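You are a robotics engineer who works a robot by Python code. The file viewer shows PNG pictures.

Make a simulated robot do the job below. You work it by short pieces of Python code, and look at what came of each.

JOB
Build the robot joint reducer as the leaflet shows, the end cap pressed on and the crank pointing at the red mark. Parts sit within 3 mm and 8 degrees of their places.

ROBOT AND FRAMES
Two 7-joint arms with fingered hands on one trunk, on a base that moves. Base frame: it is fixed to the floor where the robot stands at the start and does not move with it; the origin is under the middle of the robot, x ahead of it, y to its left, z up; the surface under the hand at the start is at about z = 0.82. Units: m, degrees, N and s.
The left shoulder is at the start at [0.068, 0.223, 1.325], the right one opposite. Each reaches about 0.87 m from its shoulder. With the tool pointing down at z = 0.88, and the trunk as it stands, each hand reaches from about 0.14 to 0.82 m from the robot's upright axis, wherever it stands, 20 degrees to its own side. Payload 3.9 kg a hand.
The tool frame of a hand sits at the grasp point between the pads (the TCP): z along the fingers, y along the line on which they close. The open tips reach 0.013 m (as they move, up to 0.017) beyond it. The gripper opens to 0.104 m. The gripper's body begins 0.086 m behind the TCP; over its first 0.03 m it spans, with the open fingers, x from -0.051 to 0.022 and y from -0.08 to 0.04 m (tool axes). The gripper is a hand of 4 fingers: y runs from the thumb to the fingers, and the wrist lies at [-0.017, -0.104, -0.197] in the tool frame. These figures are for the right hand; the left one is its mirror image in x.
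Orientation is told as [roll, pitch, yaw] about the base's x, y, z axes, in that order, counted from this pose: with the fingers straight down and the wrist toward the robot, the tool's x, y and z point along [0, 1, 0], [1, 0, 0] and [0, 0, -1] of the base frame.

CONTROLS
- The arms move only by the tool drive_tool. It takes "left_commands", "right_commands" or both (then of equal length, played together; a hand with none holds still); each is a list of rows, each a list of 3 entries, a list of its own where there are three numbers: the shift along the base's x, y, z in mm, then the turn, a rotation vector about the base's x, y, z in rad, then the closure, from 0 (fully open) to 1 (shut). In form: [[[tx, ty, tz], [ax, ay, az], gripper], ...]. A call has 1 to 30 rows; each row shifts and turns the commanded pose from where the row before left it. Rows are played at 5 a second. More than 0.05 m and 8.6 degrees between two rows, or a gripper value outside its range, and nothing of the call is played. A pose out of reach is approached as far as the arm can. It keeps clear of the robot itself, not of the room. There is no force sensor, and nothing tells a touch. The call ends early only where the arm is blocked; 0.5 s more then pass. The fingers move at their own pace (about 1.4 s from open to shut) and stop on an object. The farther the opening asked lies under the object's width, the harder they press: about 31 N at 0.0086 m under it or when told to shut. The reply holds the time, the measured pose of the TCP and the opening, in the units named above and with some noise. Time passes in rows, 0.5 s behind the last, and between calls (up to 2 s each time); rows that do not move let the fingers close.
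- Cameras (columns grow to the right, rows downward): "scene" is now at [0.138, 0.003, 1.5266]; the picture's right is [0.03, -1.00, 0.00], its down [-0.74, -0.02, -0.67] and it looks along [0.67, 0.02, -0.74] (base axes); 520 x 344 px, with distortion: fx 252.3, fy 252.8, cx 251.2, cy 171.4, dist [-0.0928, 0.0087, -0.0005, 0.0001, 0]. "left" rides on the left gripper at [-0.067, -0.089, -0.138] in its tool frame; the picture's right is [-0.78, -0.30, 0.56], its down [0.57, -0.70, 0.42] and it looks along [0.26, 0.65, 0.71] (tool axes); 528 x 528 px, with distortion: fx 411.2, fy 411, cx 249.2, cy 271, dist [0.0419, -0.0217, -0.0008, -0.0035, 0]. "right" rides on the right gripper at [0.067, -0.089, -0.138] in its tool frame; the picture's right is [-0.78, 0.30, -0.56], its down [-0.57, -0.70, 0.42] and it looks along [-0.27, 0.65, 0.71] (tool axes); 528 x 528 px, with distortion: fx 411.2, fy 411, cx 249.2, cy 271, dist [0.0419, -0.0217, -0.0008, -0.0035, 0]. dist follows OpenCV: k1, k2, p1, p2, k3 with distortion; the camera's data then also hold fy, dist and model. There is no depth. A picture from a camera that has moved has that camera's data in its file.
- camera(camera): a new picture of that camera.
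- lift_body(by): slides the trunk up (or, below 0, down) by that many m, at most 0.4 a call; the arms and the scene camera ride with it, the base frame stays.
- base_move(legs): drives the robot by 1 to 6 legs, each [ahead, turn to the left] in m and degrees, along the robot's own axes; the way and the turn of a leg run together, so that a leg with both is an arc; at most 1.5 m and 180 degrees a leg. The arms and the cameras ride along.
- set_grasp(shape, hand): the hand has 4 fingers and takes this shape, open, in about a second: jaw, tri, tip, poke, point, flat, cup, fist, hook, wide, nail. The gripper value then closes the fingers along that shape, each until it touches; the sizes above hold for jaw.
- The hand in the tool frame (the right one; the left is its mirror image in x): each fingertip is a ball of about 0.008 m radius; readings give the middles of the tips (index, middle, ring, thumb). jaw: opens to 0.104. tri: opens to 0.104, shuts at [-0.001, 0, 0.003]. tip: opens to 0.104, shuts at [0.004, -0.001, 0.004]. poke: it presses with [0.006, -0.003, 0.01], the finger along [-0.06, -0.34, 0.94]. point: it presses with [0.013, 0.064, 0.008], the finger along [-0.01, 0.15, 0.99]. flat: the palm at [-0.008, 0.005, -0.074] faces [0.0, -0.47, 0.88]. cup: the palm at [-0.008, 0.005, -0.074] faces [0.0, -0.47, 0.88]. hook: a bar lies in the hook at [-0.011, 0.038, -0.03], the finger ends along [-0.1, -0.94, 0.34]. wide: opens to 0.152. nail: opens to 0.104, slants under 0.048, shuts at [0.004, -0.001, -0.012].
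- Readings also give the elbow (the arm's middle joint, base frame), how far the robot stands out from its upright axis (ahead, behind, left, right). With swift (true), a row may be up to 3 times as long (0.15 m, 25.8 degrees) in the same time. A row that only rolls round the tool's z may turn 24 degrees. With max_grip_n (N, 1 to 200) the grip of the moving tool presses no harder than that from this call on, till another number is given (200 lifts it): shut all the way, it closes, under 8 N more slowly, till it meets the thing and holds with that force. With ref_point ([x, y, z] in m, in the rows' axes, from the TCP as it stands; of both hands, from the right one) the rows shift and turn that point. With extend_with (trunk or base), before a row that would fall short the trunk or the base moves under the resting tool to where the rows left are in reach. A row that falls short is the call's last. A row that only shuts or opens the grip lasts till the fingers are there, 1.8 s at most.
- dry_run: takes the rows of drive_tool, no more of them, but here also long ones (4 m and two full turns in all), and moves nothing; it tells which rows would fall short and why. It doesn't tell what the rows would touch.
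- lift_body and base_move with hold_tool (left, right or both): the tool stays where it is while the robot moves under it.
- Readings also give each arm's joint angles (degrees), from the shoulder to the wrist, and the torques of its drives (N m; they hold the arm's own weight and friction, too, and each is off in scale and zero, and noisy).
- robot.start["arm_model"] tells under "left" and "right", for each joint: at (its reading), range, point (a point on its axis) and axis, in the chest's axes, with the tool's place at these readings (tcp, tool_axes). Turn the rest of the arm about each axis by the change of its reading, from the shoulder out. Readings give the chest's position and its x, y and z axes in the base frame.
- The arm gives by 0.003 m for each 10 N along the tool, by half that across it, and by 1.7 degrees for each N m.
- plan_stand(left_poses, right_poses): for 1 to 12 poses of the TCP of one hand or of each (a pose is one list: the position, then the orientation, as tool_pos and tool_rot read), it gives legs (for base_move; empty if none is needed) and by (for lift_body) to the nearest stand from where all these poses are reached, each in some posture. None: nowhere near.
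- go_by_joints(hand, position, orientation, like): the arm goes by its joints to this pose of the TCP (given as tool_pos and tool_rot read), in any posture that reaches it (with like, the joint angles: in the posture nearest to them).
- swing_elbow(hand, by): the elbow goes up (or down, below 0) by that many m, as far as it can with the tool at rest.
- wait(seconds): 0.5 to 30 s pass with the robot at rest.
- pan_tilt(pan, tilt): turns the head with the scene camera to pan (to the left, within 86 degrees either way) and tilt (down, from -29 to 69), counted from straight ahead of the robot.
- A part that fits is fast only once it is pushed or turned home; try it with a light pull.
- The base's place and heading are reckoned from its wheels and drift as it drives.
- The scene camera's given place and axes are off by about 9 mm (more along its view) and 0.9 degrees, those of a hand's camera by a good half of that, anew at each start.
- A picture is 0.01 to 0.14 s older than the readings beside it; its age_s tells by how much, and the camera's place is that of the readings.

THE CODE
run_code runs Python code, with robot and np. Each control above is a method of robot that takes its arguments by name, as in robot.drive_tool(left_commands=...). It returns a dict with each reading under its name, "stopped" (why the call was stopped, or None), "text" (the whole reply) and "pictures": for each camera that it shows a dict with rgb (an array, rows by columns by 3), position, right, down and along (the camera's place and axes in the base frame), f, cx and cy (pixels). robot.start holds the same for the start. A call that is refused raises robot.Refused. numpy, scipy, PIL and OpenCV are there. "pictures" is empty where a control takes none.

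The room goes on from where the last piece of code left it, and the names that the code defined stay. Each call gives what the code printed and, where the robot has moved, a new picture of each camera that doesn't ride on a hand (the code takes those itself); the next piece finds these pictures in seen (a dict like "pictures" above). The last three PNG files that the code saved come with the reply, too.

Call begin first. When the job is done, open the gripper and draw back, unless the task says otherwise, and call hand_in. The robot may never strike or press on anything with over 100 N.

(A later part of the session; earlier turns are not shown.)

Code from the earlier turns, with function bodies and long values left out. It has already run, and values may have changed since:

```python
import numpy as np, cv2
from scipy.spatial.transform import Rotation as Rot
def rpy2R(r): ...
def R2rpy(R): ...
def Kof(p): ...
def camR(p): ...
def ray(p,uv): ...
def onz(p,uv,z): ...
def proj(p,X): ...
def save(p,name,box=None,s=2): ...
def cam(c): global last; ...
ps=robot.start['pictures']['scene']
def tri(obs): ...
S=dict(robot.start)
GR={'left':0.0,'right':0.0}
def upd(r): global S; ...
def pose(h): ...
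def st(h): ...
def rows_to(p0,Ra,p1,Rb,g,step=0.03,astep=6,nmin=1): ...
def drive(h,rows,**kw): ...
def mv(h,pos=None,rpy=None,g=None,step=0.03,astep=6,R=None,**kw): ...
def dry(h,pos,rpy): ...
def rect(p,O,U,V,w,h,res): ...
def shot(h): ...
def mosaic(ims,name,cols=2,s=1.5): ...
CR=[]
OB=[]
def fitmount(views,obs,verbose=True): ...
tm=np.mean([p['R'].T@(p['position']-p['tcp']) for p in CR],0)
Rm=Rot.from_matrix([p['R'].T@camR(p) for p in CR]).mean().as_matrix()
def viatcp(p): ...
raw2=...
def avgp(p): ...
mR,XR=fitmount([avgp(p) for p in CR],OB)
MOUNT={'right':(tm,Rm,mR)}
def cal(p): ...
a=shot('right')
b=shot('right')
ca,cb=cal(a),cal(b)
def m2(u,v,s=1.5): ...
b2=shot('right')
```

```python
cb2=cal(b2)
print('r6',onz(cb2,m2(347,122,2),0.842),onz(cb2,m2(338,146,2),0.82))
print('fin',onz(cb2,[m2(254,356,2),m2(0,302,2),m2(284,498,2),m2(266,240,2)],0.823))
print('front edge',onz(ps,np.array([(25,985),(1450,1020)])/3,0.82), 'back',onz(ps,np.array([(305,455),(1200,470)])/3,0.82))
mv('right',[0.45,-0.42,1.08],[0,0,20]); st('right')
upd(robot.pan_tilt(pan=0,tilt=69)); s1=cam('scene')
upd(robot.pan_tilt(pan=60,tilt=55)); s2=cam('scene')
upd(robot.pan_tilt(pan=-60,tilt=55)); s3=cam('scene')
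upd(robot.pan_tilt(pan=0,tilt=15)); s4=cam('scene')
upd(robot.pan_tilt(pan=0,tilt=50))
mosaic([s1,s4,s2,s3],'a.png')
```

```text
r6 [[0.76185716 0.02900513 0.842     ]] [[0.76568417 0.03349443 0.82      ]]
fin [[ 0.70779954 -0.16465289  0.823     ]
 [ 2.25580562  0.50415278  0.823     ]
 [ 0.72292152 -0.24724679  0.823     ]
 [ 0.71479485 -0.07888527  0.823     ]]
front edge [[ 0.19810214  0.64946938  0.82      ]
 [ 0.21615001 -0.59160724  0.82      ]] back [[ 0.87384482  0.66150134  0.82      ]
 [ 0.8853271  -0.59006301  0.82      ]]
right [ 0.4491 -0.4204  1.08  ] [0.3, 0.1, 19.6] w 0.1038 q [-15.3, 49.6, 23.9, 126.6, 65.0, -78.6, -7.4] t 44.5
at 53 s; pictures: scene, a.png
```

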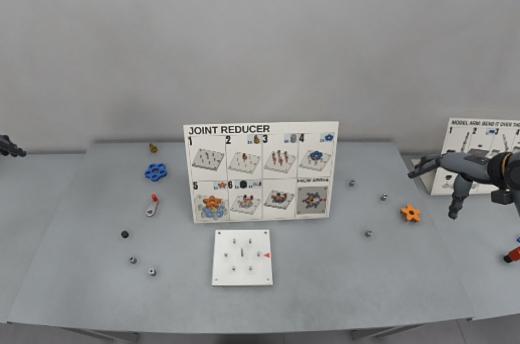

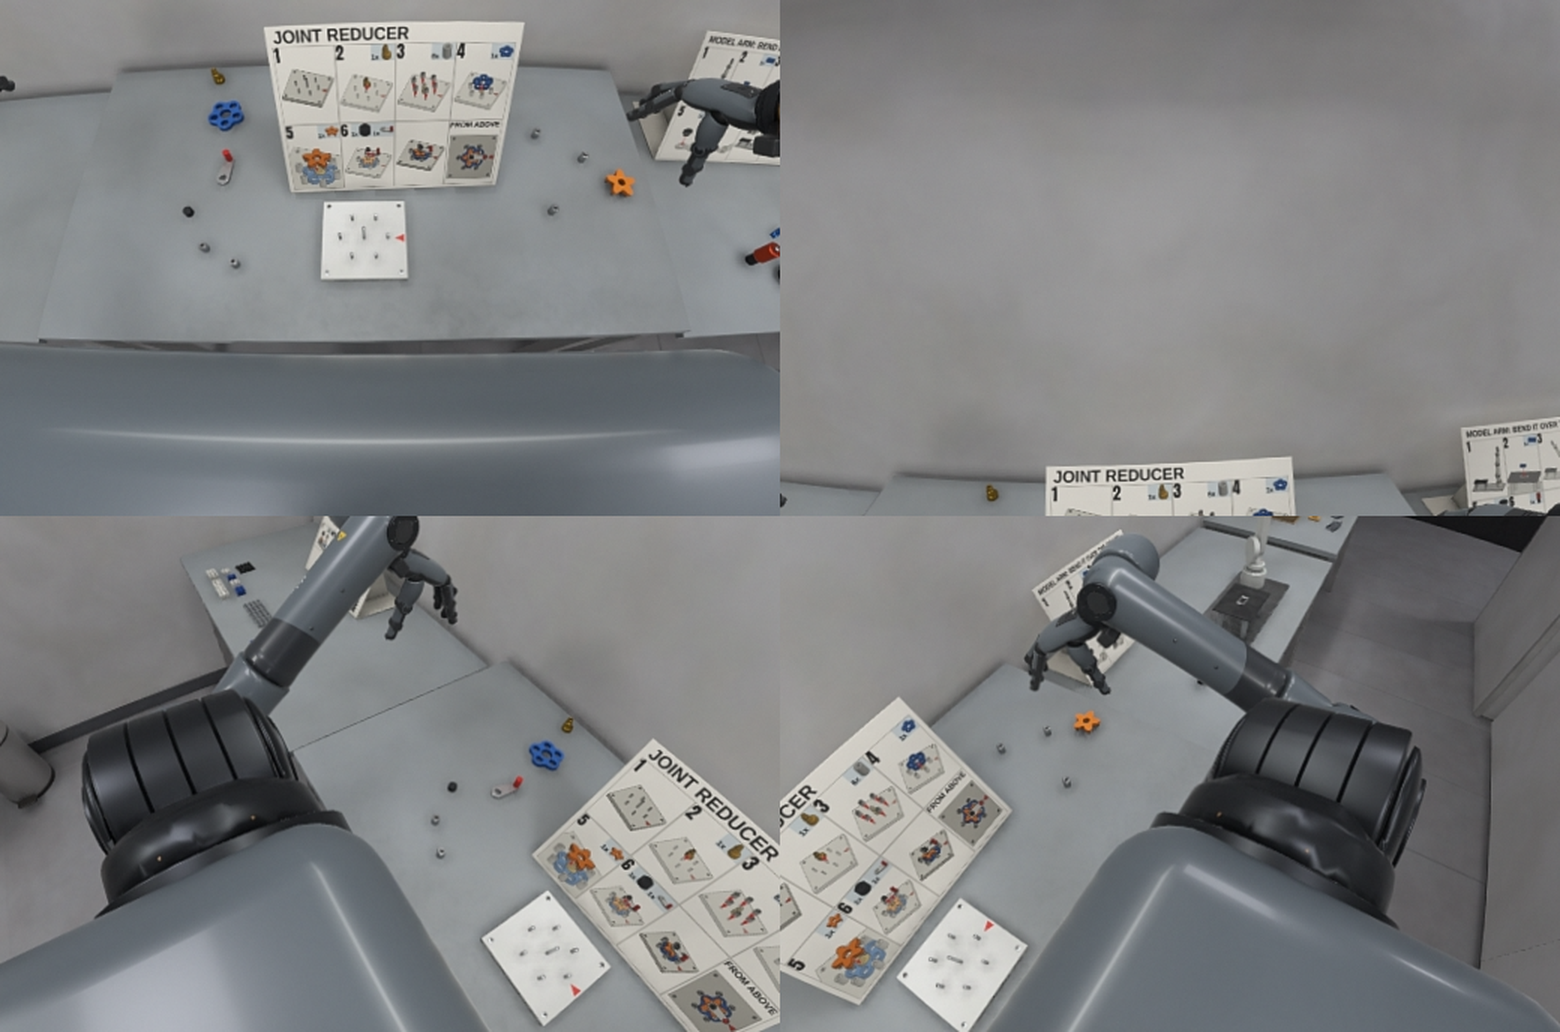

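```python
def mir(t): return ([t[0][0],0.02-t[0][1],t[0][2]],[-t[1][0],t[1][1],-t[1][2]])
TL=[mir(t) for t in [([0.40,-0.17,1.04],[0,10,55]),([0.45,-0.07,0.94],[0,0,75]),([0.42,-0.07,0.95],[0,20,45]),([0.41,-0.08,0.93],[0,0,50]),([0.36,-0.08,0.95],[0,0,25]),([0.36,-0.04,0.95],[-20,10,20]),([0.36,-0.02,0.94],[0,25,0]),([0.36,-0.08,0.94],[20,0,10]),([0.35,-0.03,0.92],[0,0,-15]),([0.34,-0.06,0.93],[0,0,0]),([0.34,-0.08,1.03],[0,17,10])]]
dry('left',*TL[0])
CL=[]
for tgt in TL:
    mv('left',*tgt); CL.append(shot('left')); st('left')
mosaic(CL[:6],'a.png',cols=3,s=1);mosaic(CL[6:],'b.png',cols=3,s=1)
```

```text
every row is in reach
left fingertips at the last pose, as now bent (base frame): [[0.424, 0.137, 1.027], [0.443, 0.149, 1.025], [0.463, 0.162, 1.029], [0.367, 0.239, 1.049]]
left [0.4    0.1905 1.0395] [-0.1, 10.1, -54.8] w 0.1037 q [-0.5, 43.5, -11.4, 141.4, 54.2, -91.8, -8.3] t 56.3
left [0.4517 0.088  0.9417] [0.2, 0.1, -75.1] w 0.1039 q [8.4, 34.2, -28.6, 119.8, 54.8, -74.5, -32.0] t 58.4
left [0.4187 0.0901 0.9497] [0.0, 19.8, -44.9] w 0.1039 q [11.1, 28.7, -38.2, 123.6, 28.9, -93.4, 8.0] t 60.5
left [0.411  0.1021 0.9296] [0.0, 0.0, -50.1] w 0.1039 q [-6.3, 35.5, -32.2, 130.5, 30.1, -66.1, -5.8] t 62.3
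left [0.3599 0.0989 0.9499] [-0.1, -0.1, -24.9] w 0.1039 q [-21.3, 26.0, -38.8, 139.4, -3.3, -70.6, 16.5] t 64.1
left [0.3599 0.0611 0.9515] [20.0, 10.3, -20.1] w 0.1039 q [-6.3, 14.4, -55.7, 125.6, -26.1, -95.5, 21.1] t 65.9
left [0.3595 0.0384 0.9378] [-0.1, 25.0, 0.0] w 0.1039 q [0.9, 11.9, -45.9, 122.8, 0.1, -106.5, 47.4] t 67.9
left [0.3591 0.1017 0.9409] [-19.9, -0.1, -9.9] w 0.1039 q [-26.2, 30.5, -31.7, 139.1, 9.1, -58.9, 33.8] t 70.1
left [0.3503 0.05   0.9199] [-0.2, 0.0, 15.0] w 0.1039 q [-19.7, 11.5, -54.2, 122.1, -40.5, -82.8, 61.0] t 72.2
left [0.3407 0.0796 0.931 ] [0.3, -0.1, -0.2] w 0.1039 q [-21.1, 23.4, -51.7, 132.2, -29.6, -76.3, 49.3] t 73.7
left [0.3398 0.0988 1.0281] [0.2, 17.1, -9.7] w 0.104 q [-5.0, 13.4, -39.9, 143.2, -3.4, -113.7, 29.3] t 75.3
at 75 s; pictures: scene, a.png, b.png
```

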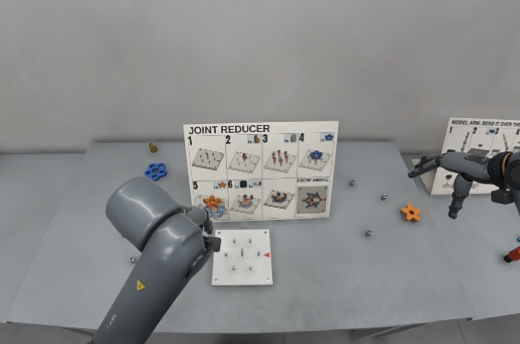

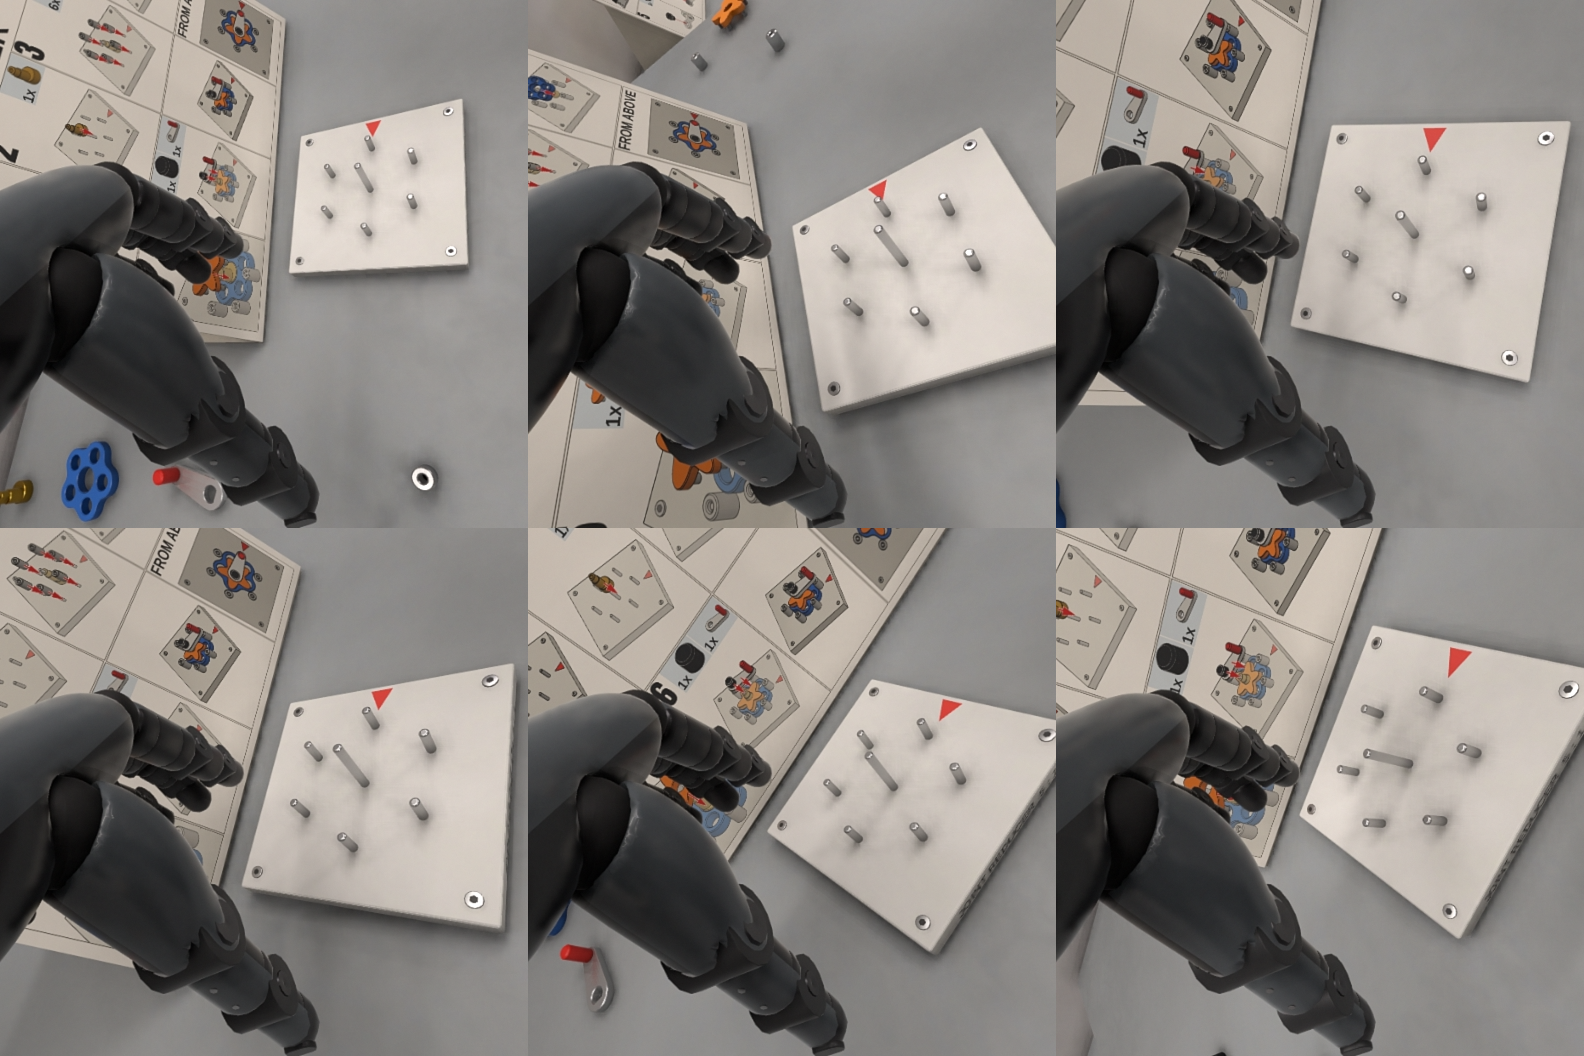

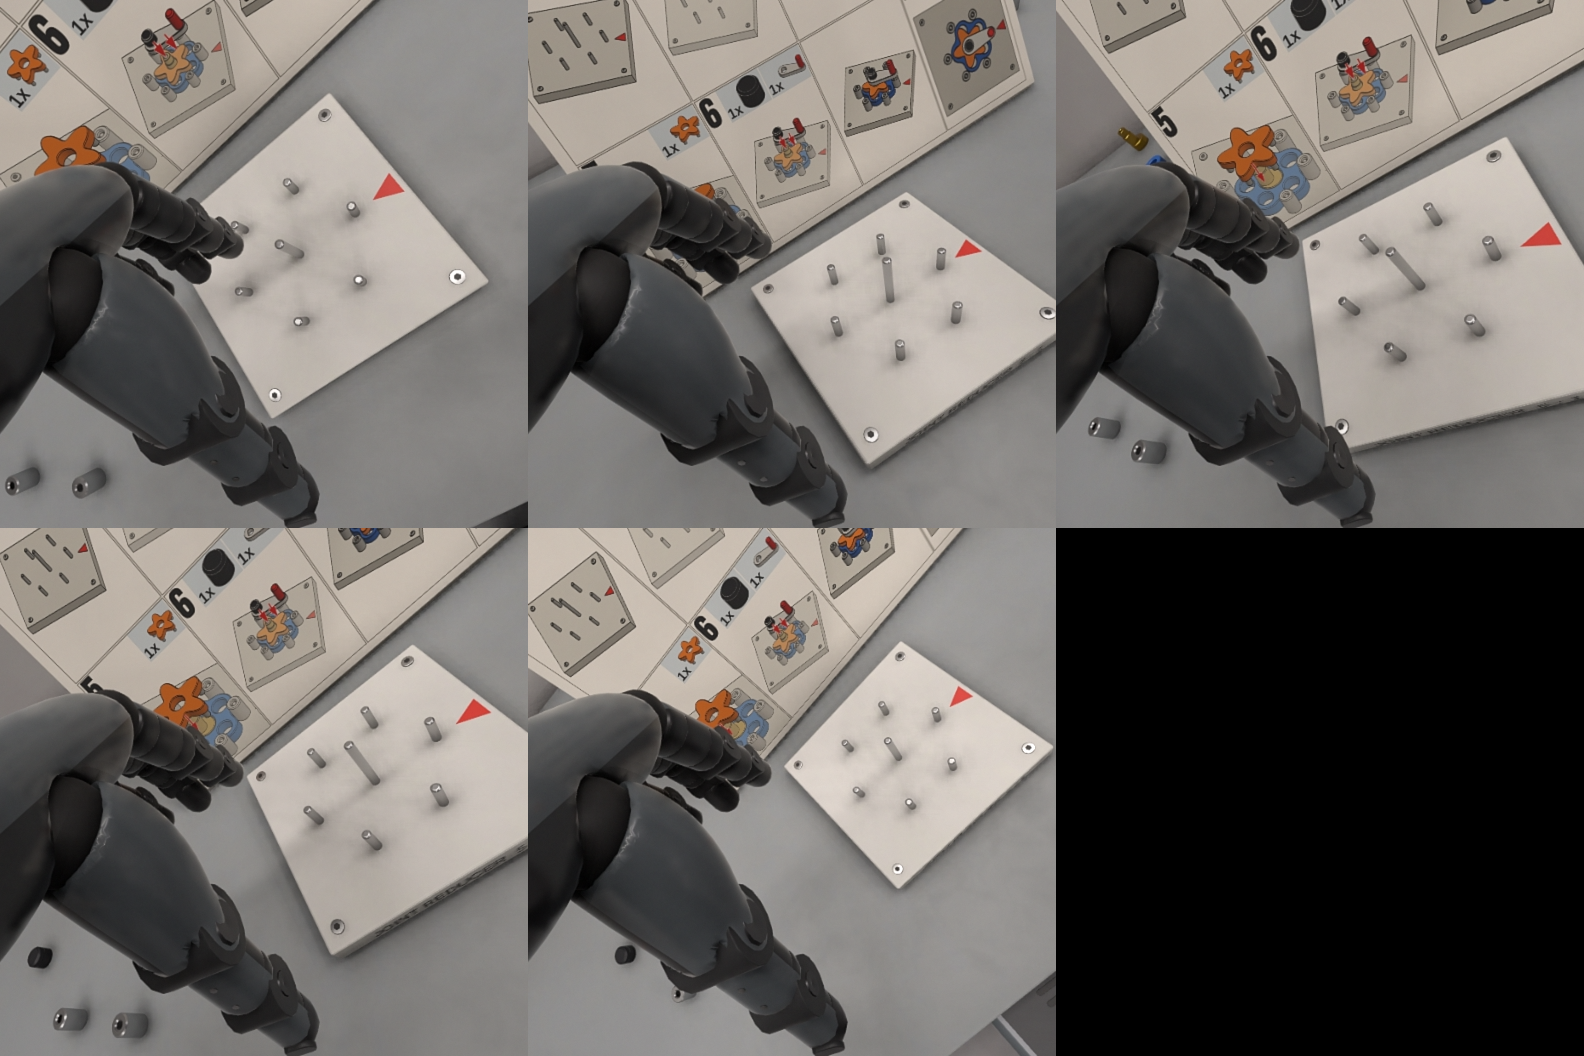

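```python
rawL=[dict(SFR=(309,142),SNR=(448,111),SNL=(451,251),SFL=(299,260),P0=(368,139),P5=(411,151),P4=(410,197),P3=(364,226),P2=(323,209),P1=(327,167),C=(358,166)),
dict(SFR=(804,230),SNR=(970,145),SFL=(834,388),P5=(943,198),P4=(969,253),P3=(915,311),P2=(847,302),P1=(835,248),C=(878,229)),
dict(SFR=(1341,138),SNR=(1546,138),SNL=(1509,358),SFL=(1306,313),P0=(1422,159),P5=(1481,197),P4=(1468,270),P3=(1397,296),P2=(1346,254),P1=(1359,190),C=(1400,215)),
dict(SFR=(298,711),SNR=(490,681),SNL=(474,899),SFL=(257,871),P0=(367,711),P5=(424,733),P4=(415,802),P3=(342,837),P2=(294,803),P1=(308,745),C=(338,748)),
dict(SFR=(874,691),SNL=(923,922),SFL=(782,825),P0=(921,722),P5=(954,767),P4=(914,827),P3=(848,829),P2=(827,783),P1=(861,734),C=(869,756)),
dict(SFR=(1376,642),SNR=(1568,689),SNL=(1449,911),SFL=(1311,809),P0=(1424,691),P5=(1461,747),P4=(1427,819),P3=(1367,822),P2=(1340,769),P1=(1365,709),C=(1367,753)),
dict(SFR=(324,115),SNR=(457,277),SNL=(275,395),P0=(351,206),P5=(358,279),P4=(298,322),P3=(239,291),P1=(287,182),C=(279,244)),
dict(SFR=(904,203),SNL=(871,435),SFL=(768,288),P0=(941,251),P5=(958,305),P4=(900,343),P3=(835,320),P2=(831,267),P1=(880,237),C=(887,260)),
dict(SFR=(1493,155),SFL=(1315,244),P0=(1488,240),P5=(1470,319),P4=(1389,347),P3=(1343,301),P2=(1363,238),P1=(1428,207),C=(1390,252)),
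dict(SFR=(407,661),SNL=(337,926),SFL=(261,776),P0=(430,721),P5=(435,788),P4=(367,835),P3=(308,810),P2=(311,753),P1=(365,710),C=(349,745)),
dict(SFR=(899,656),SNR=(1028,748),SNL=(897,869),SFL=(798,765),P0=(935,710),P5=(951,761),P4=(909,802),P3=(856,790),P2=(845,743),P1=(882,704),C=(888,741))]
OBL=[{k:np.array(v,float)%528 for k,v in d.items()} for d in rawL]
tmL=np.mean([p['R'].T@(p['position']-p['tcp']) for p in CL],0); RmL=Rot.from_matrix([p['R'].T@camR(p) for p in CL]).mean().as_matrix()
MOUNT['left']=(tmL,RmL,np.zeros(6))
mL,XL=fitmount([cal(p) for p in CL],OBL)
MOUNT['left']=(tmL,RmL,mL)
for k in XL: print(k,((XL[k]-XR[k])*1000).round(1))
```

```text
mount [ 0.0024  0.0017 -0.0059] [ 0.22 -0.08  0.02] rms 0.6191041824522691
[ 0.14 -0.07] [0.45 0.37]
[0.27 0.17] [0.27 0.37]
[-1.21  0.51] [0.32 0.27]
[ 0.46 -0.96] [0.27 0.31]
[-0.25 -0.27] [0.27 0.38]
[0.39 0.55] [0.36 0.38]
[-0.43  0.05] [0.16 0.4 ]
[-0.48 -0.71] [0.41 0.42]
[-0.02  0.27] [0.29 0.29]
[1.05 0.13] [0.32 0.43]
[0.05 0.35] [0.4  0.24]
C [0.4048 0.01   0.8827]
P0 [ 0.406  -0.035   0.8553]
P1 [ 0.4443 -0.0118  0.8553]
P2 [0.4436 0.0333 0.8554]
P3 [0.4042 0.0547 0.8552]
P4 [0.3658 0.0317 0.8556]
P5 [ 0.3668 -0.013   0.8555]
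SFL [0.4714 0.0787 0.8383]
SFR [ 0.4742 -0.0565  0.8384]
SNL [0.3362 0.0767 0.8379]
SNR [ 0.3386 -0.0589  0.8376]
C [ 0.6 -0.2  0.7]
P0 [ 0.8 -0.2  0.6]
P1 [ 0.5 -0.2  0.9]
P2 [ 0.7 -0.1  0.9]
P3 [ 0.4 -0.4  1. ]
P4 [ 0.5 -0.2  0.9]
P5 [ 0.9 -0.   0.7]
SFL [ 0.2 -0.7  1.6]
SFR [ 0.5 -0.1  1.3]
SNL [0.8 0.1 0.2]
SNR [0.7 0.2 1.3]
at 75 s; pictures: none, as the robot has not moved
```

```python
PL={k:(XL[k]+XR[k])/2 for k in XL}
mv('left',[0.36,0.3,1.0],[0,10,-20])
SV=[]
for t in [([0.36,0.40,0.94],[0,10,-20]),([0.50,0.42,0.94],[0,0,-40]),([0.62,0.42,0.94],[0,0,-20]),([0.70,0.46,0.94],[0,-10,-20])]:
    dry('left',*t); mv('left',*t); SV.append(cal(shot('left'))); st('left')
mosaic(SV,'a.png')
```

```text
left hand would fall short: row 1, 2 (row 1: the arm would meet the robot's body; short by 0.114 m and 3.0 degrees; another posture of the arm reaches the last pose; with extend_with the robot looks for a place from which the rows are in reach)
left fingertips at the last pose, as now bent (base frame): [[0.411, 0.369, 0.928], [0.42, 0.39, 0.927], [0.429, 0.412, 0.931], [0.305, 0.42, 0.95]]
left [0.3601 0.4018 0.9395] [0.4, 10.1, -20.0] w 0.104 q [-21.6, 18.9, 18.1, 128.4, 38.3, -87.1, -25.8] t 79.0
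every row is in reach
left fingertips at the last pose, as now bent (base frame): [[0.539, 0.371, 0.939], [0.554, 0.388, 0.938], [0.57, 0.406, 0.942], [0.455, 0.456, 0.941]]
left [0.5025 0.4196 0.9419] [0.1, 0.0, -39.9] w 0.104 q [1.9, 29.8, 17.1, 99.9, 56.8, -83.6, -46.4] t 81.0
every row is in reach
left fingertips at the last pose, as now bent (base frame): [[0.67, 0.386, 0.937], [0.679, 0.408, 0.936], [0.687, 0.43, 0.94], [0.562, 0.439, 0.939]]
left [0.6195 0.4193 0.9402] [0.0, -0.1, -20.2] w 0.104 q [19.3, 27.9, 9.9, 80.5, 41.5, -71.3, -28.7] t 83.0
every row is in reach
left fingertips at the last pose, as now bent (base frame): [[0.75, 0.427, 0.947], [0.759, 0.449, 0.946], [0.767, 0.471, 0.95], [0.644, 0.479, 0.928]]
left [0.7005 0.4595 0.9381] [-0.1, -10.1, -20.2] w 0.104 q [35.6, 31.6, 11.8, 50.7, 53.1, -57.9, -46.3] t 84.8
at 85 s; pictures: scene, a.png
```

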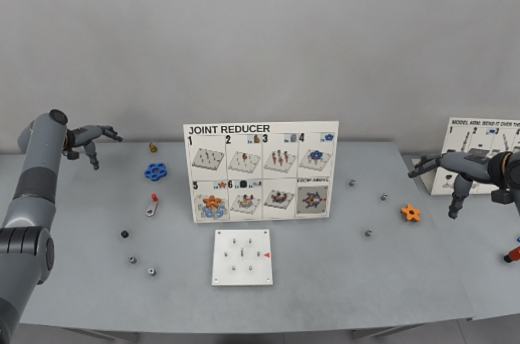

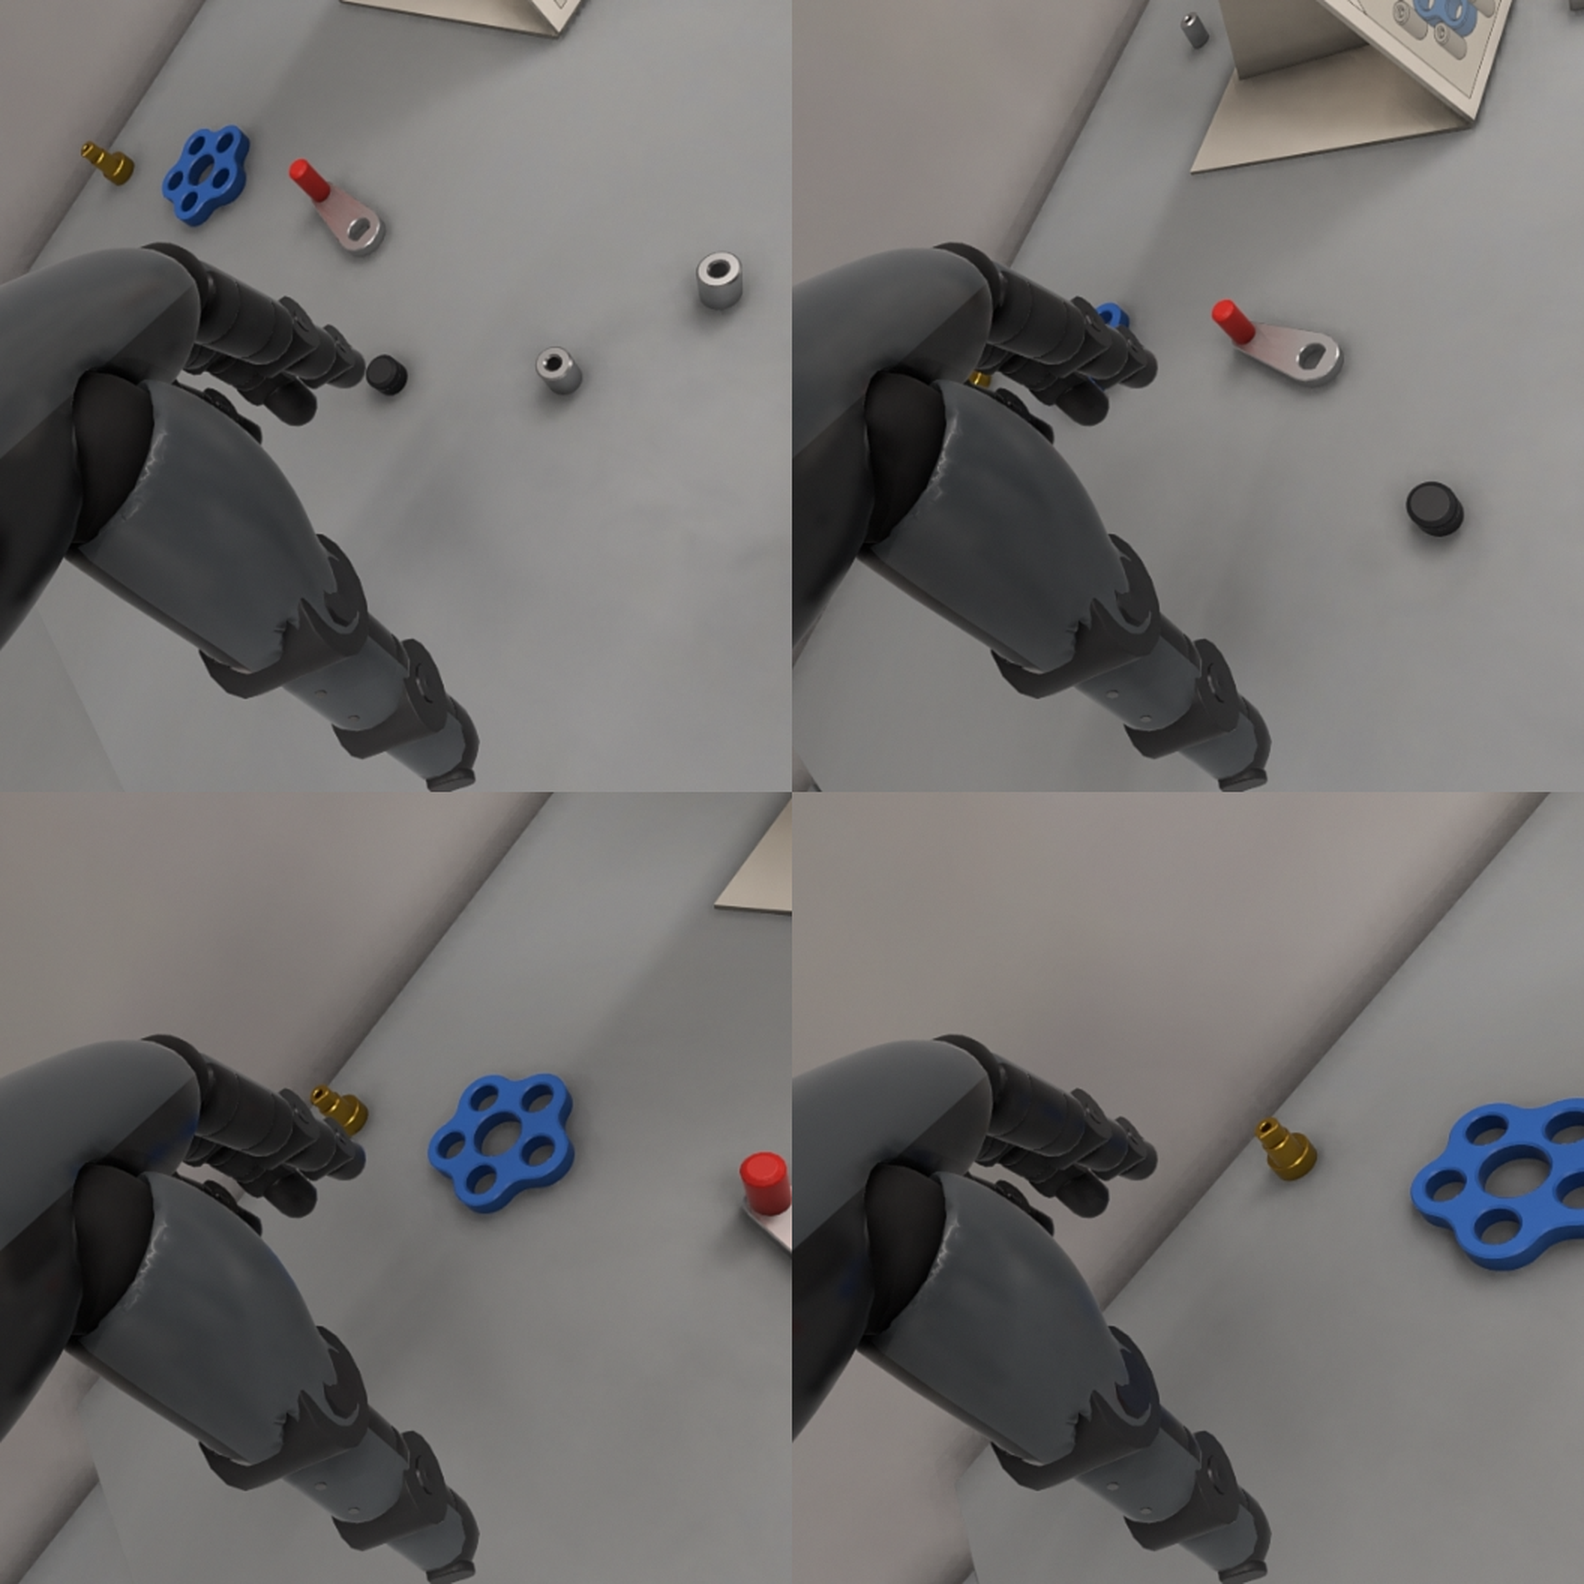

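```python
def crop(p,uv,r=40,s=8):
    u,v=int(round(uv[0])),int(round(uv[1]))
    a=np.pad(p['rgb'],((r,r),(r,r),(0,0)))[v:v+2*r,u:u+2*r]
    return cv2.resize(a,None,fx=s,fy=s,interpolation=cv2.INTER_CUBIC)
print('cam top',tri([(SV[0],m2(87,149)),(SV[2],m2(319,1093)),(SV[3],m2(1267,1126))]))
print('disc c',tri([(SV[0],m2(202,168)),(SV[2],m2(498,1134)),(SV[3],m2(1514,1171))]))
print('crank hole',tri([(SV[0],m2(359,229)),(SV[1],m2(1312,357))]))
print('knob top',tri([(SV[0],m2(299,168)),(SV[1],m2(1224,310)),(SV[2],m2(763,1168))]))
print('cap',tri([(SV[0],m2(381,369)),(SV[1],m2(1429,501))]))
print('r1',onz(SV[0],m2(553,361),0.842),'r2',onz(SV[0],m2(719,268),0.842))
print('r6',tri([(SV[1],m2(1189,18)),(cb2,m2(347,122,2))]))
print('leaflet base',onz(SV[1],[m2(1191,173),m2(1474,122),m2(1240,79),m2(1368,45)],0.822),onz(SV[2],m2(715,906),0.822))
print('table back',onz(SV[3],[m2(1545,800),m2(1110,1307),m2(960,1490)],0.82))
ims=[crop(SV[0],m2(107,163),32,8),crop(SV[2],m2(339,1108),32,8),crop(SV[3],m2(1285,1148),32,8),crop(SV[1],m2(1300,357),32,8),crop(SV[1],m2(1434,508),32,8),crop(SV[0],m2(719,280),32,8)]
mosaic(ims,'a.png',cols=3,s=1)
```

```text
cam top (array([0.81642224, 0.36634236, 0.86025151]), [0.3, 0.2, 0.5])
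disc c (array([0.71102464, 0.32771329, 0.83278968]), [1.3, 1.0, 0.5])
crank hole (array([0.54460109, 0.30719672, 0.82921865]), [0.6, 0.6])
knob top (array([0.58981741, 0.29862172, 0.85429119]), [0.7, 0.6, 0.2])
cap (array([0.46684263, 0.36530165, 0.83373618]), [0.2, 0.2])
r1 [[0.38778424 0.31697637 0.842     ]] r2 [[0.35542911 0.25276317 0.842     ]]
r6 (array([0.76266043, 0.02896518, 0.8431973 ]), [1.4, 1.4])
leaflet base [[0.70288858 0.17059178 0.822     ]
 [0.51135104 0.15863043 0.822     ]
 [0.69902169 0.08450327 0.822     ]
 [0.59810335 0.08109928 0.822     ]] [[0.7019003  0.17092094 0.822     ]]
table back [[0.87434901 0.07949829 0.82      ]
 [0.86564957 0.50092244 0.82      ]
 [0.85711004 0.63921441 0.82      ]]
at 85 s; pictures: a.png
```

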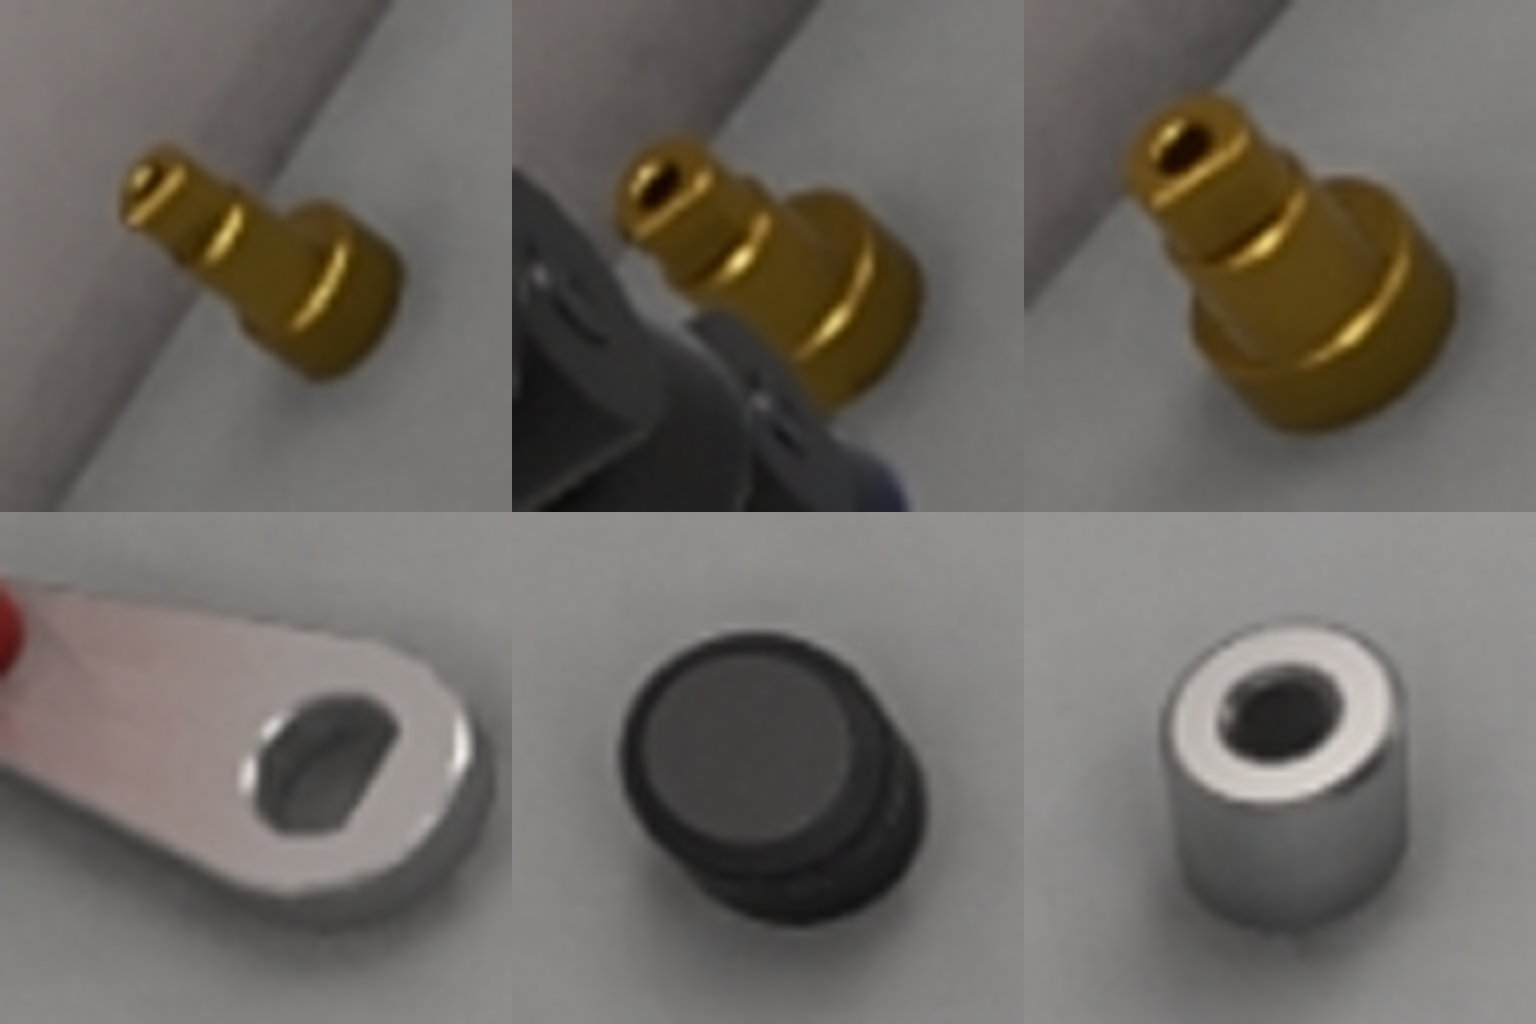

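```python
def ok(h,rows):
    t=robot.dry_run(**{h+'_commands':rows})['text']
    if 'every row is in reach' not in t: print('DRY:',t.split('\n')[0]); return False
    return True
def mv(h,pos=None,rpy=None,g=None,step=0.03,astep=6,R=None,check=True,**kw):
    p0,Ra=pose(h)
    if g is not None: GR[h]=g
    p1=p0 if pos is None else np.array(pos,float)
    Rb=R if R is not None else (Ra if rpy is None else rpy2R(rpy))
    rows=rows_to(p0,Ra,p1,Rb,GR[h],step,astep)
    if check and not ok(h,rows if len(rows)<=30 else rows_to(p0,Ra,p1,Rb,GR[h],0.04,8)): raise RuntimeError('short')
    r=drive(h,rows,**kw)
    if r.get('stopped'): raise RuntimeError('stopped')
    return r
def grip(h,g,n=1,**kw):
    GR[h]=g; return drive(h,[[[0,0,0],[0,0,0],float(g)]]*n,**kw)
mv('left',[0.58,0.45,1.0],[0,0,-10])
ims=[]
for sh in ['tri','tip']:
    upd(robot.set_grasp(shape=sh,hand='left'))
    for g in [0,0.5,0.7,0.85,1.0]:
        grip('left',g); p=shot('left'); print(sh,g,S['left_gripper_width'],S['left_fingertips'])
        if g in(0.5,0.7,0.85): ims.append(p)
    grip('left',0)
mosaic(ims,'a.png',cols=3,s=1)
```

```text
tri 0 0.1041 [[-0.0121, 0.0586, 0.0029], [0.0105, 0.0596, 0.004], [0.0306, -0.0063, -0.054], [0.0001, -0.0611, 0.0012]]
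tri 0.5 0.0509 [[-0.0106, 0.0342, 0.0039], [0.0105, 0.0326, 0.0043], [0.0306, -0.0063, -0.054], [0.0002, -0.0343, 0.0031]]
tri 0.7 0.0307 [[-0.0089, 0.0232, 0.0043], [0.0107, 0.0232, 0.0026], [0.0306, -0.0063, -0.054], [0.0002, -0.0233, 0.0037]]
tri 0.85 0.0129 [[-0.0085, 0.0149, 0.0038], [0.0112, 0.0156, 0.0037], [0.0306, -0.0063, -0.054], [-0.0003, -0.0164, 0.0032]]
tri 1.0 0.0001 [[-0.0075, 0.0057, 0.0041], [0.0105, 0.0025, 0.0034], [0.03, -0.0058, -0.0624], [0.0012, -0.0012, 0.0017]]
tip 0 0.0913 [[-0.0129, 0.0574, 0.0028], [0.0106, -0.003, -0.0457], [0.0306, -0.0074, -0.0546], [-0.0001, -0.0601, 0.001]]
tip 0.5 0.0522 [[-0.0096, 0.0333, 0.0046], [0.0106, -0.003, -0.0457], [0.0306, -0.0074, -0.0546], [0.0003, -0.0351, 0.003]]
tip 0.7 0.0302 [[-0.0094, 0.022, 0.0044], [0.0106, -0.003, -0.0457], [0.0306, -0.0074, -0.0546], [0.0004, -0.0237, 0.0031]]
tip 0.85 0.0151 [[-0.0076, 0.0138, 0.0043], [0.0109, -0.0028, -0.0463], [0.0291, -0.007, -0.0538], [0.0, -0.016, 0.0016]]
tip 1.0 0.0001 [[-0.0054, -0.0131, -0.0037], [0.0112, -0.0002, -0.051], [0.0298, -0.0075, -0.0608], [0.0046, 0.0068, -0.0027]]
at 117 s; pictures: scene, a.png
```

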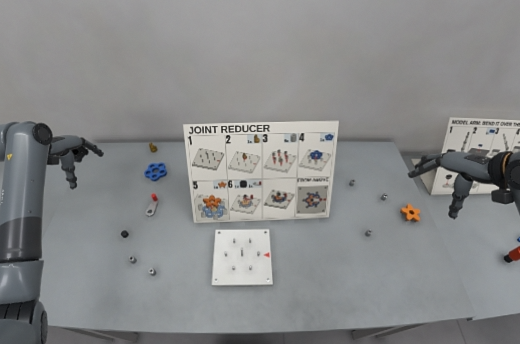

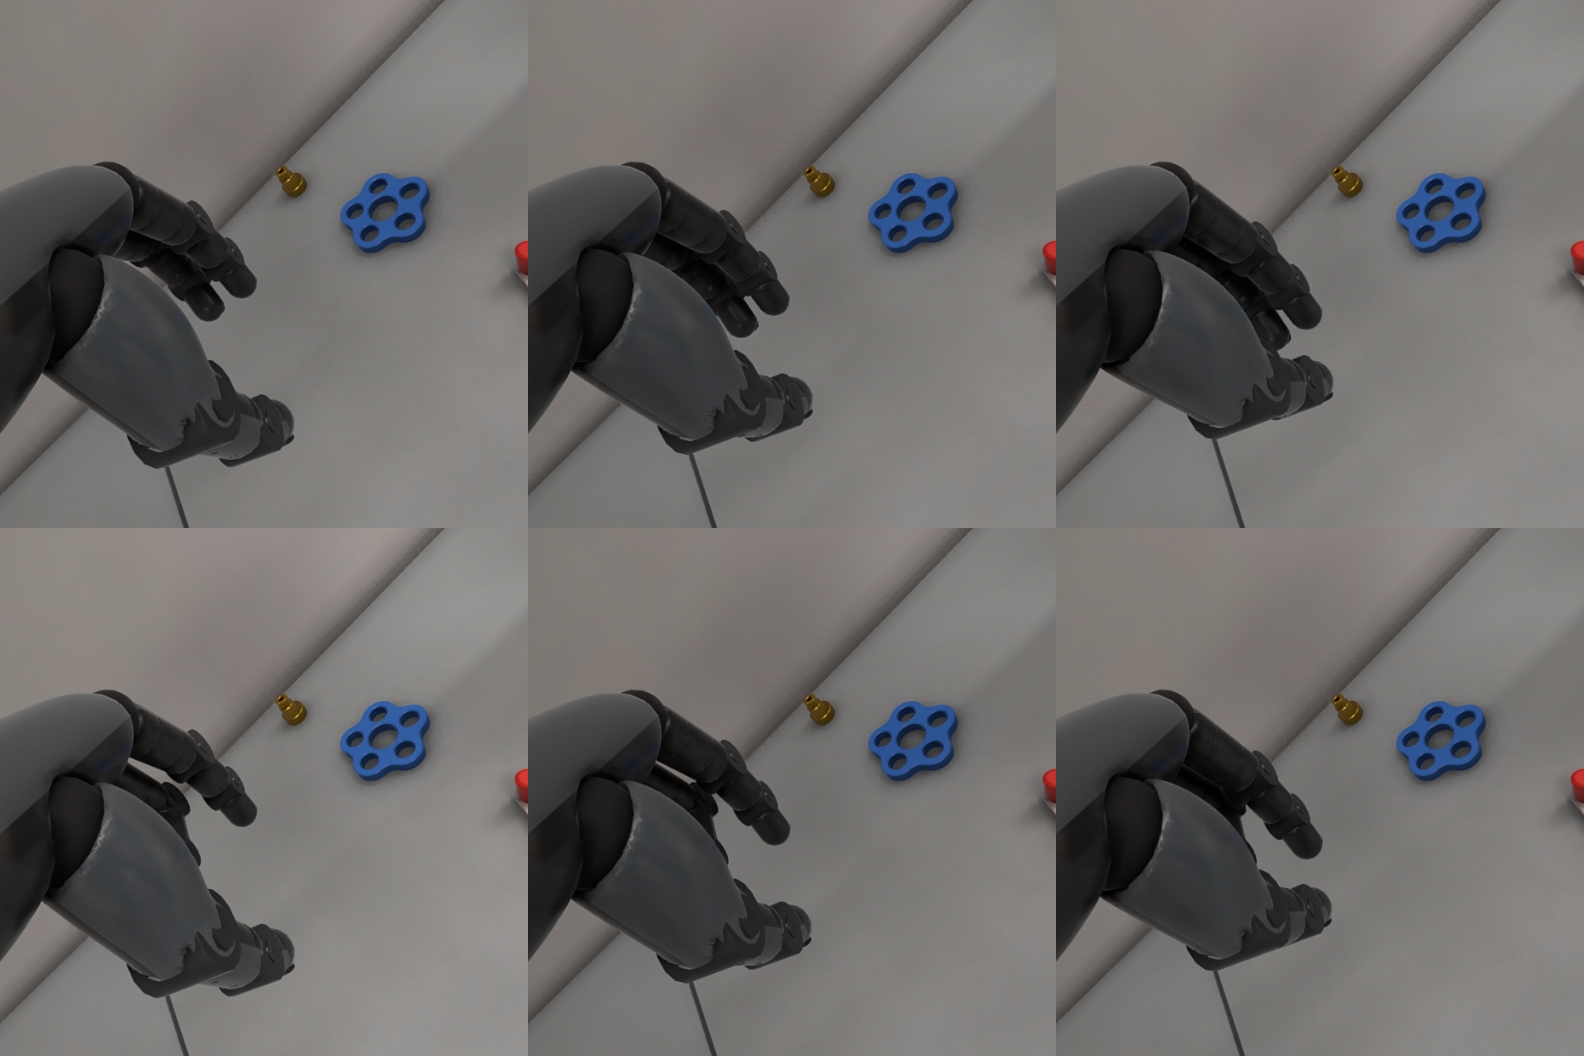

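```python
upd(robot.set_grasp(shape='tri',hand='left'))
for ps_ in ([[0.816,0.366,0.845,0,0,0]],[[0.816,0.366,0.845,0,0,-20]],[[0.816,0.366,0.845,0,0,15]],[[0.816,0.366,0.845,0,-10,0]],[[0.763,0.029,0.835,0,0,-90]],[[0.763,0.029,0.835,0,-30,-80]]):
    r=robot.plan_stand(left_poses=ps_); print(ps_,r['text'])
print(S['text'])
dry('right',[0.28,-0.45,1.0],[0,20,90])
```

```text
[[0.816, 0.366, 0.845, 0, 0, 0]] legs: [[0.0, 18.4], [0.2372, 0.0], [0.0, -18.4]]
by: 0.0
[[0.816, 0.366, 0.845, 0, 0, -20]] legs: [[0.0, 33.7], [0.2704, 0.0], [0.0, -33.7]]
by: 0.0
[[0.816, 0.366, 0.845, 0, 0, 15]] legs: [[0.0, 18.4], [0.2372, 0.0], [0.0, -18.4]]
by: 0.0
[[0.816, 0.366, 0.845, 0, -10, 0]] legs: [[0.0, 26.6], [0.1677, 0.0], [0.0, -26.6]]
by: -0.1
[[0.763, 0.029, 0.835, 0, 0, -90]] legs: [[0.0, -18.4], [0.2372, 0.0], [0.0, 18.4]]
by: -0.1
[[0.763, 0.029, 0.835, 0, -30, -80]] legs: [[0.225, 0.0]]
by: -0.2
time: 118.1
left_tool_pos: [0.5779, 0.4489, 1.0001]
left_tool_rot: [0.0, -0.1, -9.5]
left_gripper_width: 0.1019
left_shape: tri
left_fingertips: [[-0.0124, 0.0591, 0.0031], [0.0107, 0.0547, 0.0046], [0.03, -0.0071, -0.0543], [-0.0002, -0.0595, 0.0015]]
left_joint angles: [13.0, 28.8, 15.6, 95.8, 36.9, -79.2, -16.1]
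left_joint torques: [10.95, 8.69, 4.07, 6.28, -0.44, 0.64, 0.09]
left_elbow: [0.167, 0.3642, 1.0889]
right_tool_pos: [0.448, -0.4206, 1.0795]
right_tool_rot: [0.3, 0.1, 19.7]
right_gripper_width: 0.1038
right_shape: jaw
right_fingertips: [[0.0118, 0.0592, 0.0031], [-0.011, 0.0601, 0.0046], [-0.0353, 0.0595, 0.0004], [-0.0004, -0.0602, 0.001]]
right_joint angles: [-15.2, 49.8, 23.9, 126.7, 65.2, -78.8, -7.3]
right_joint torques: [5.87, 9.28, 7.33, 4.5, -0.55, 0.72, 0.08]
right_elbow: [0.0318, -0.4511, 1.1498]
trunk travel left (down, up): [-0.777, 0.163]
robot x, y, heading: [-0.0001, 0.0014, -0.3]
stands out: [0.657, 0.235, 0.524, 0.523]
chest position: [0.0003, 0.0005, 1.3239]
chest axes: [[1.0, 0.0, -0.0001], [0.0, 1.0, 0.0], [0.0001, 0.0, 1.0]]
head pan, tilt: [0.0, 50.1]
every row is in reach
right fingertips at the last pose, as now bent (base frame): [[0.268, -0.395, 0.977], [0.291, -0.395, 0.976], [0.315, -0.393, 0.98], [0.28, -0.506, 1.02]]
at 118 s; pictures: scene
```

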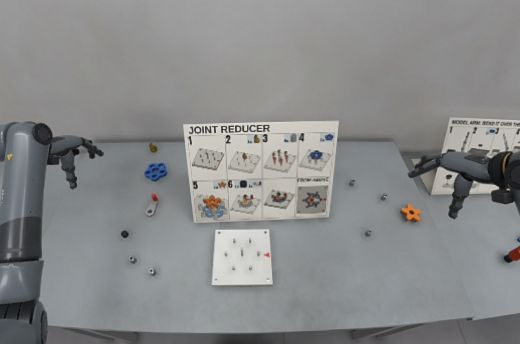

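```python
mv('right',[0.28,-0.45,1.0],[0,10,90]); st('right'); a=cal(shot('right'))
try:
    mv('right',[0.24,-0.45,1.0],[0,10,110]); st('right')
except RuntimeError as e: print(e)
b=cal(shot('right'))
mosaic([a,b],'a.png')
```

```text
right [ 0.2797 -0.4509  1.0009] [-0.2, 10.1, 90.1] w 0.1038 q [-34.2, 52.0, 31.4, 125.3, 90.1, -99.0, -82.9] t 121.0
right [ 0.2396 -0.4481  1.0012] [-0.1, 10.3, 110.0] w 0.1038 q [-44.5, 58.8, 33.4, 129.0, 95.2, -98.5, -100.6] t 122.8
at 123 s; pictures: scene, a.png
```

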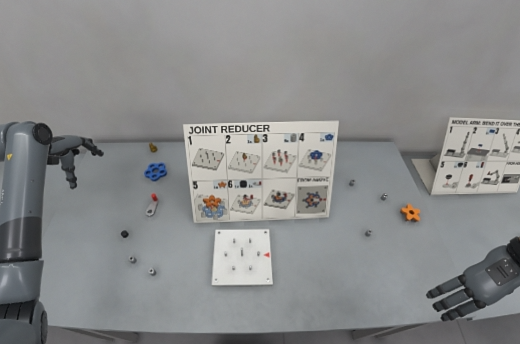

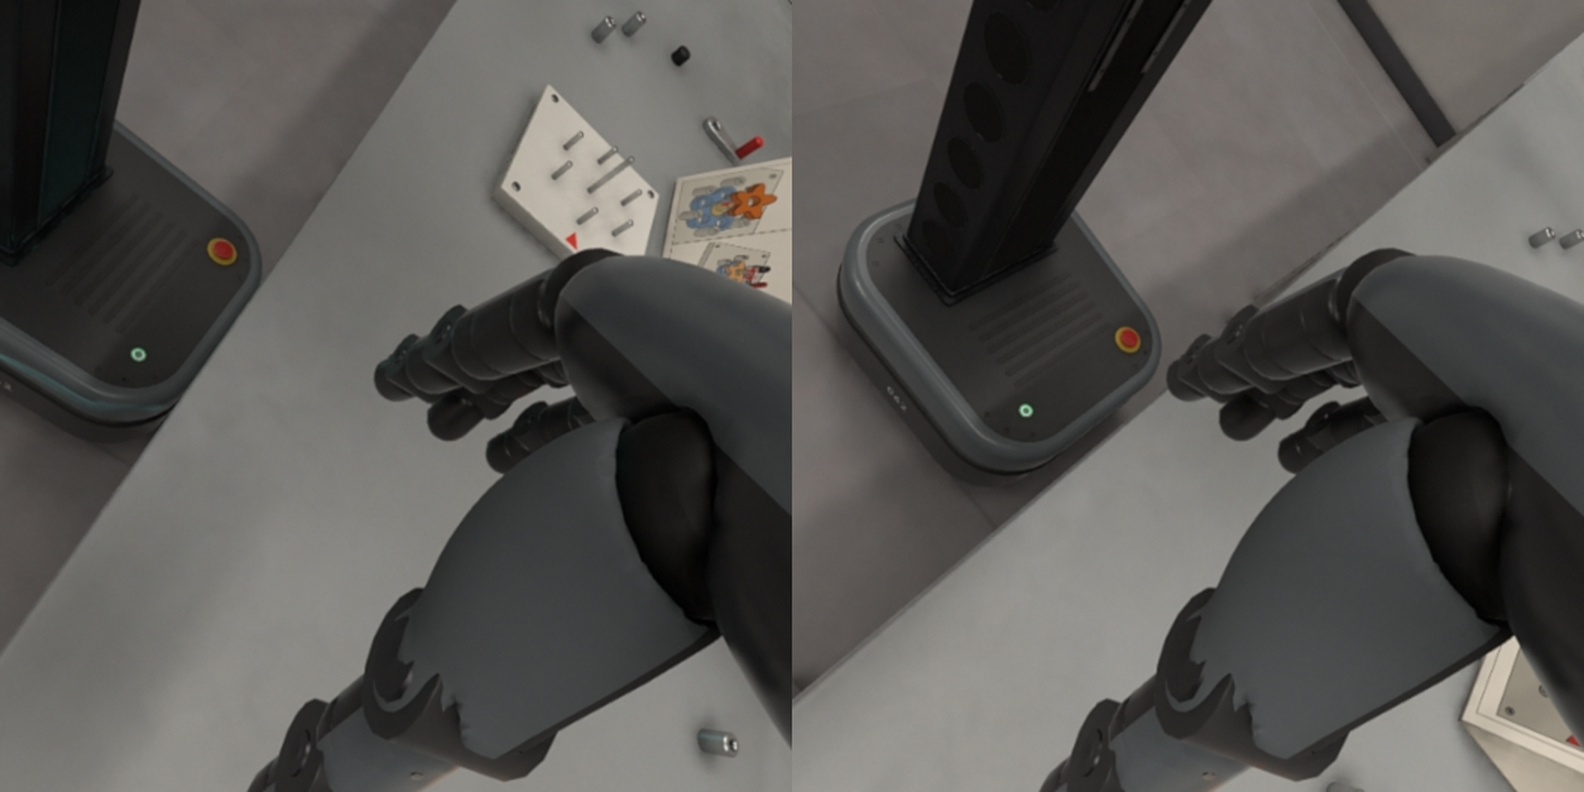

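```python
print('estop',tri([(a,m2(222,251)),(b,m2(1128,339))]))
print('green',tri([(a,m2(138,354)),(b,m2(1026,410))]))
print('col FL',tri([(a,m2(111,173)),(b,m2(1058,249))]))
print('col FR',tri([(a,m2(10,262)),(b,m2(952,301))]))
print('edge',onz(a,[m2(457,2),m2(262,280),m2(2,652)],0.821),onz(b,[m2(1582,35),m2(1170,392),m2(795,700)],0.821))
for uv in [(1213,2),(1100,170)]:
    d=ray(b,m2(*uv))[0];o=b['position']
    for y in(0.05,0.08): print(uv,(o+d*(y-o[1])/d[1]).round(3))
print(b['position'])
```

```text
estop (array([0.14369479, 0.12342339, 0.24690596]), [0.4, 0.4])
green (array([ 0.14476423, -0.11983234,  0.25855831]), [0.3, 0.3])
col FL (array([-0.01411386,  0.02056713,  0.38283161]), [1.5, 1.5])
col FR (array([-0.00204912, -0.19025955,  0.43602622]), [1.5, 1.5])
edge [[ 0.21302389  0.10176768  0.821     ]
 [ 0.21723105 -0.27792476  0.821     ]
 [ 0.22268952 -0.51020083  0.821     ]] [[ 0.19709385  0.81201769  0.821     ]
 [ 0.22091187 -0.28799112  0.821     ]
 [ 0.22200918 -0.53483414  0.821     ]]
(1213, 2) [-0.039  0.05   0.791]
(1213, 2) [-0.052  0.08   0.772]
(1100, 170) [-0.041  0.05   0.526]
(1100, 170) [-0.053  0.08   0.494]
[ 0.19662284 -0.52249482  1.1445154 ]
at 123 s; pictures: none, as the robot has not moved
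```

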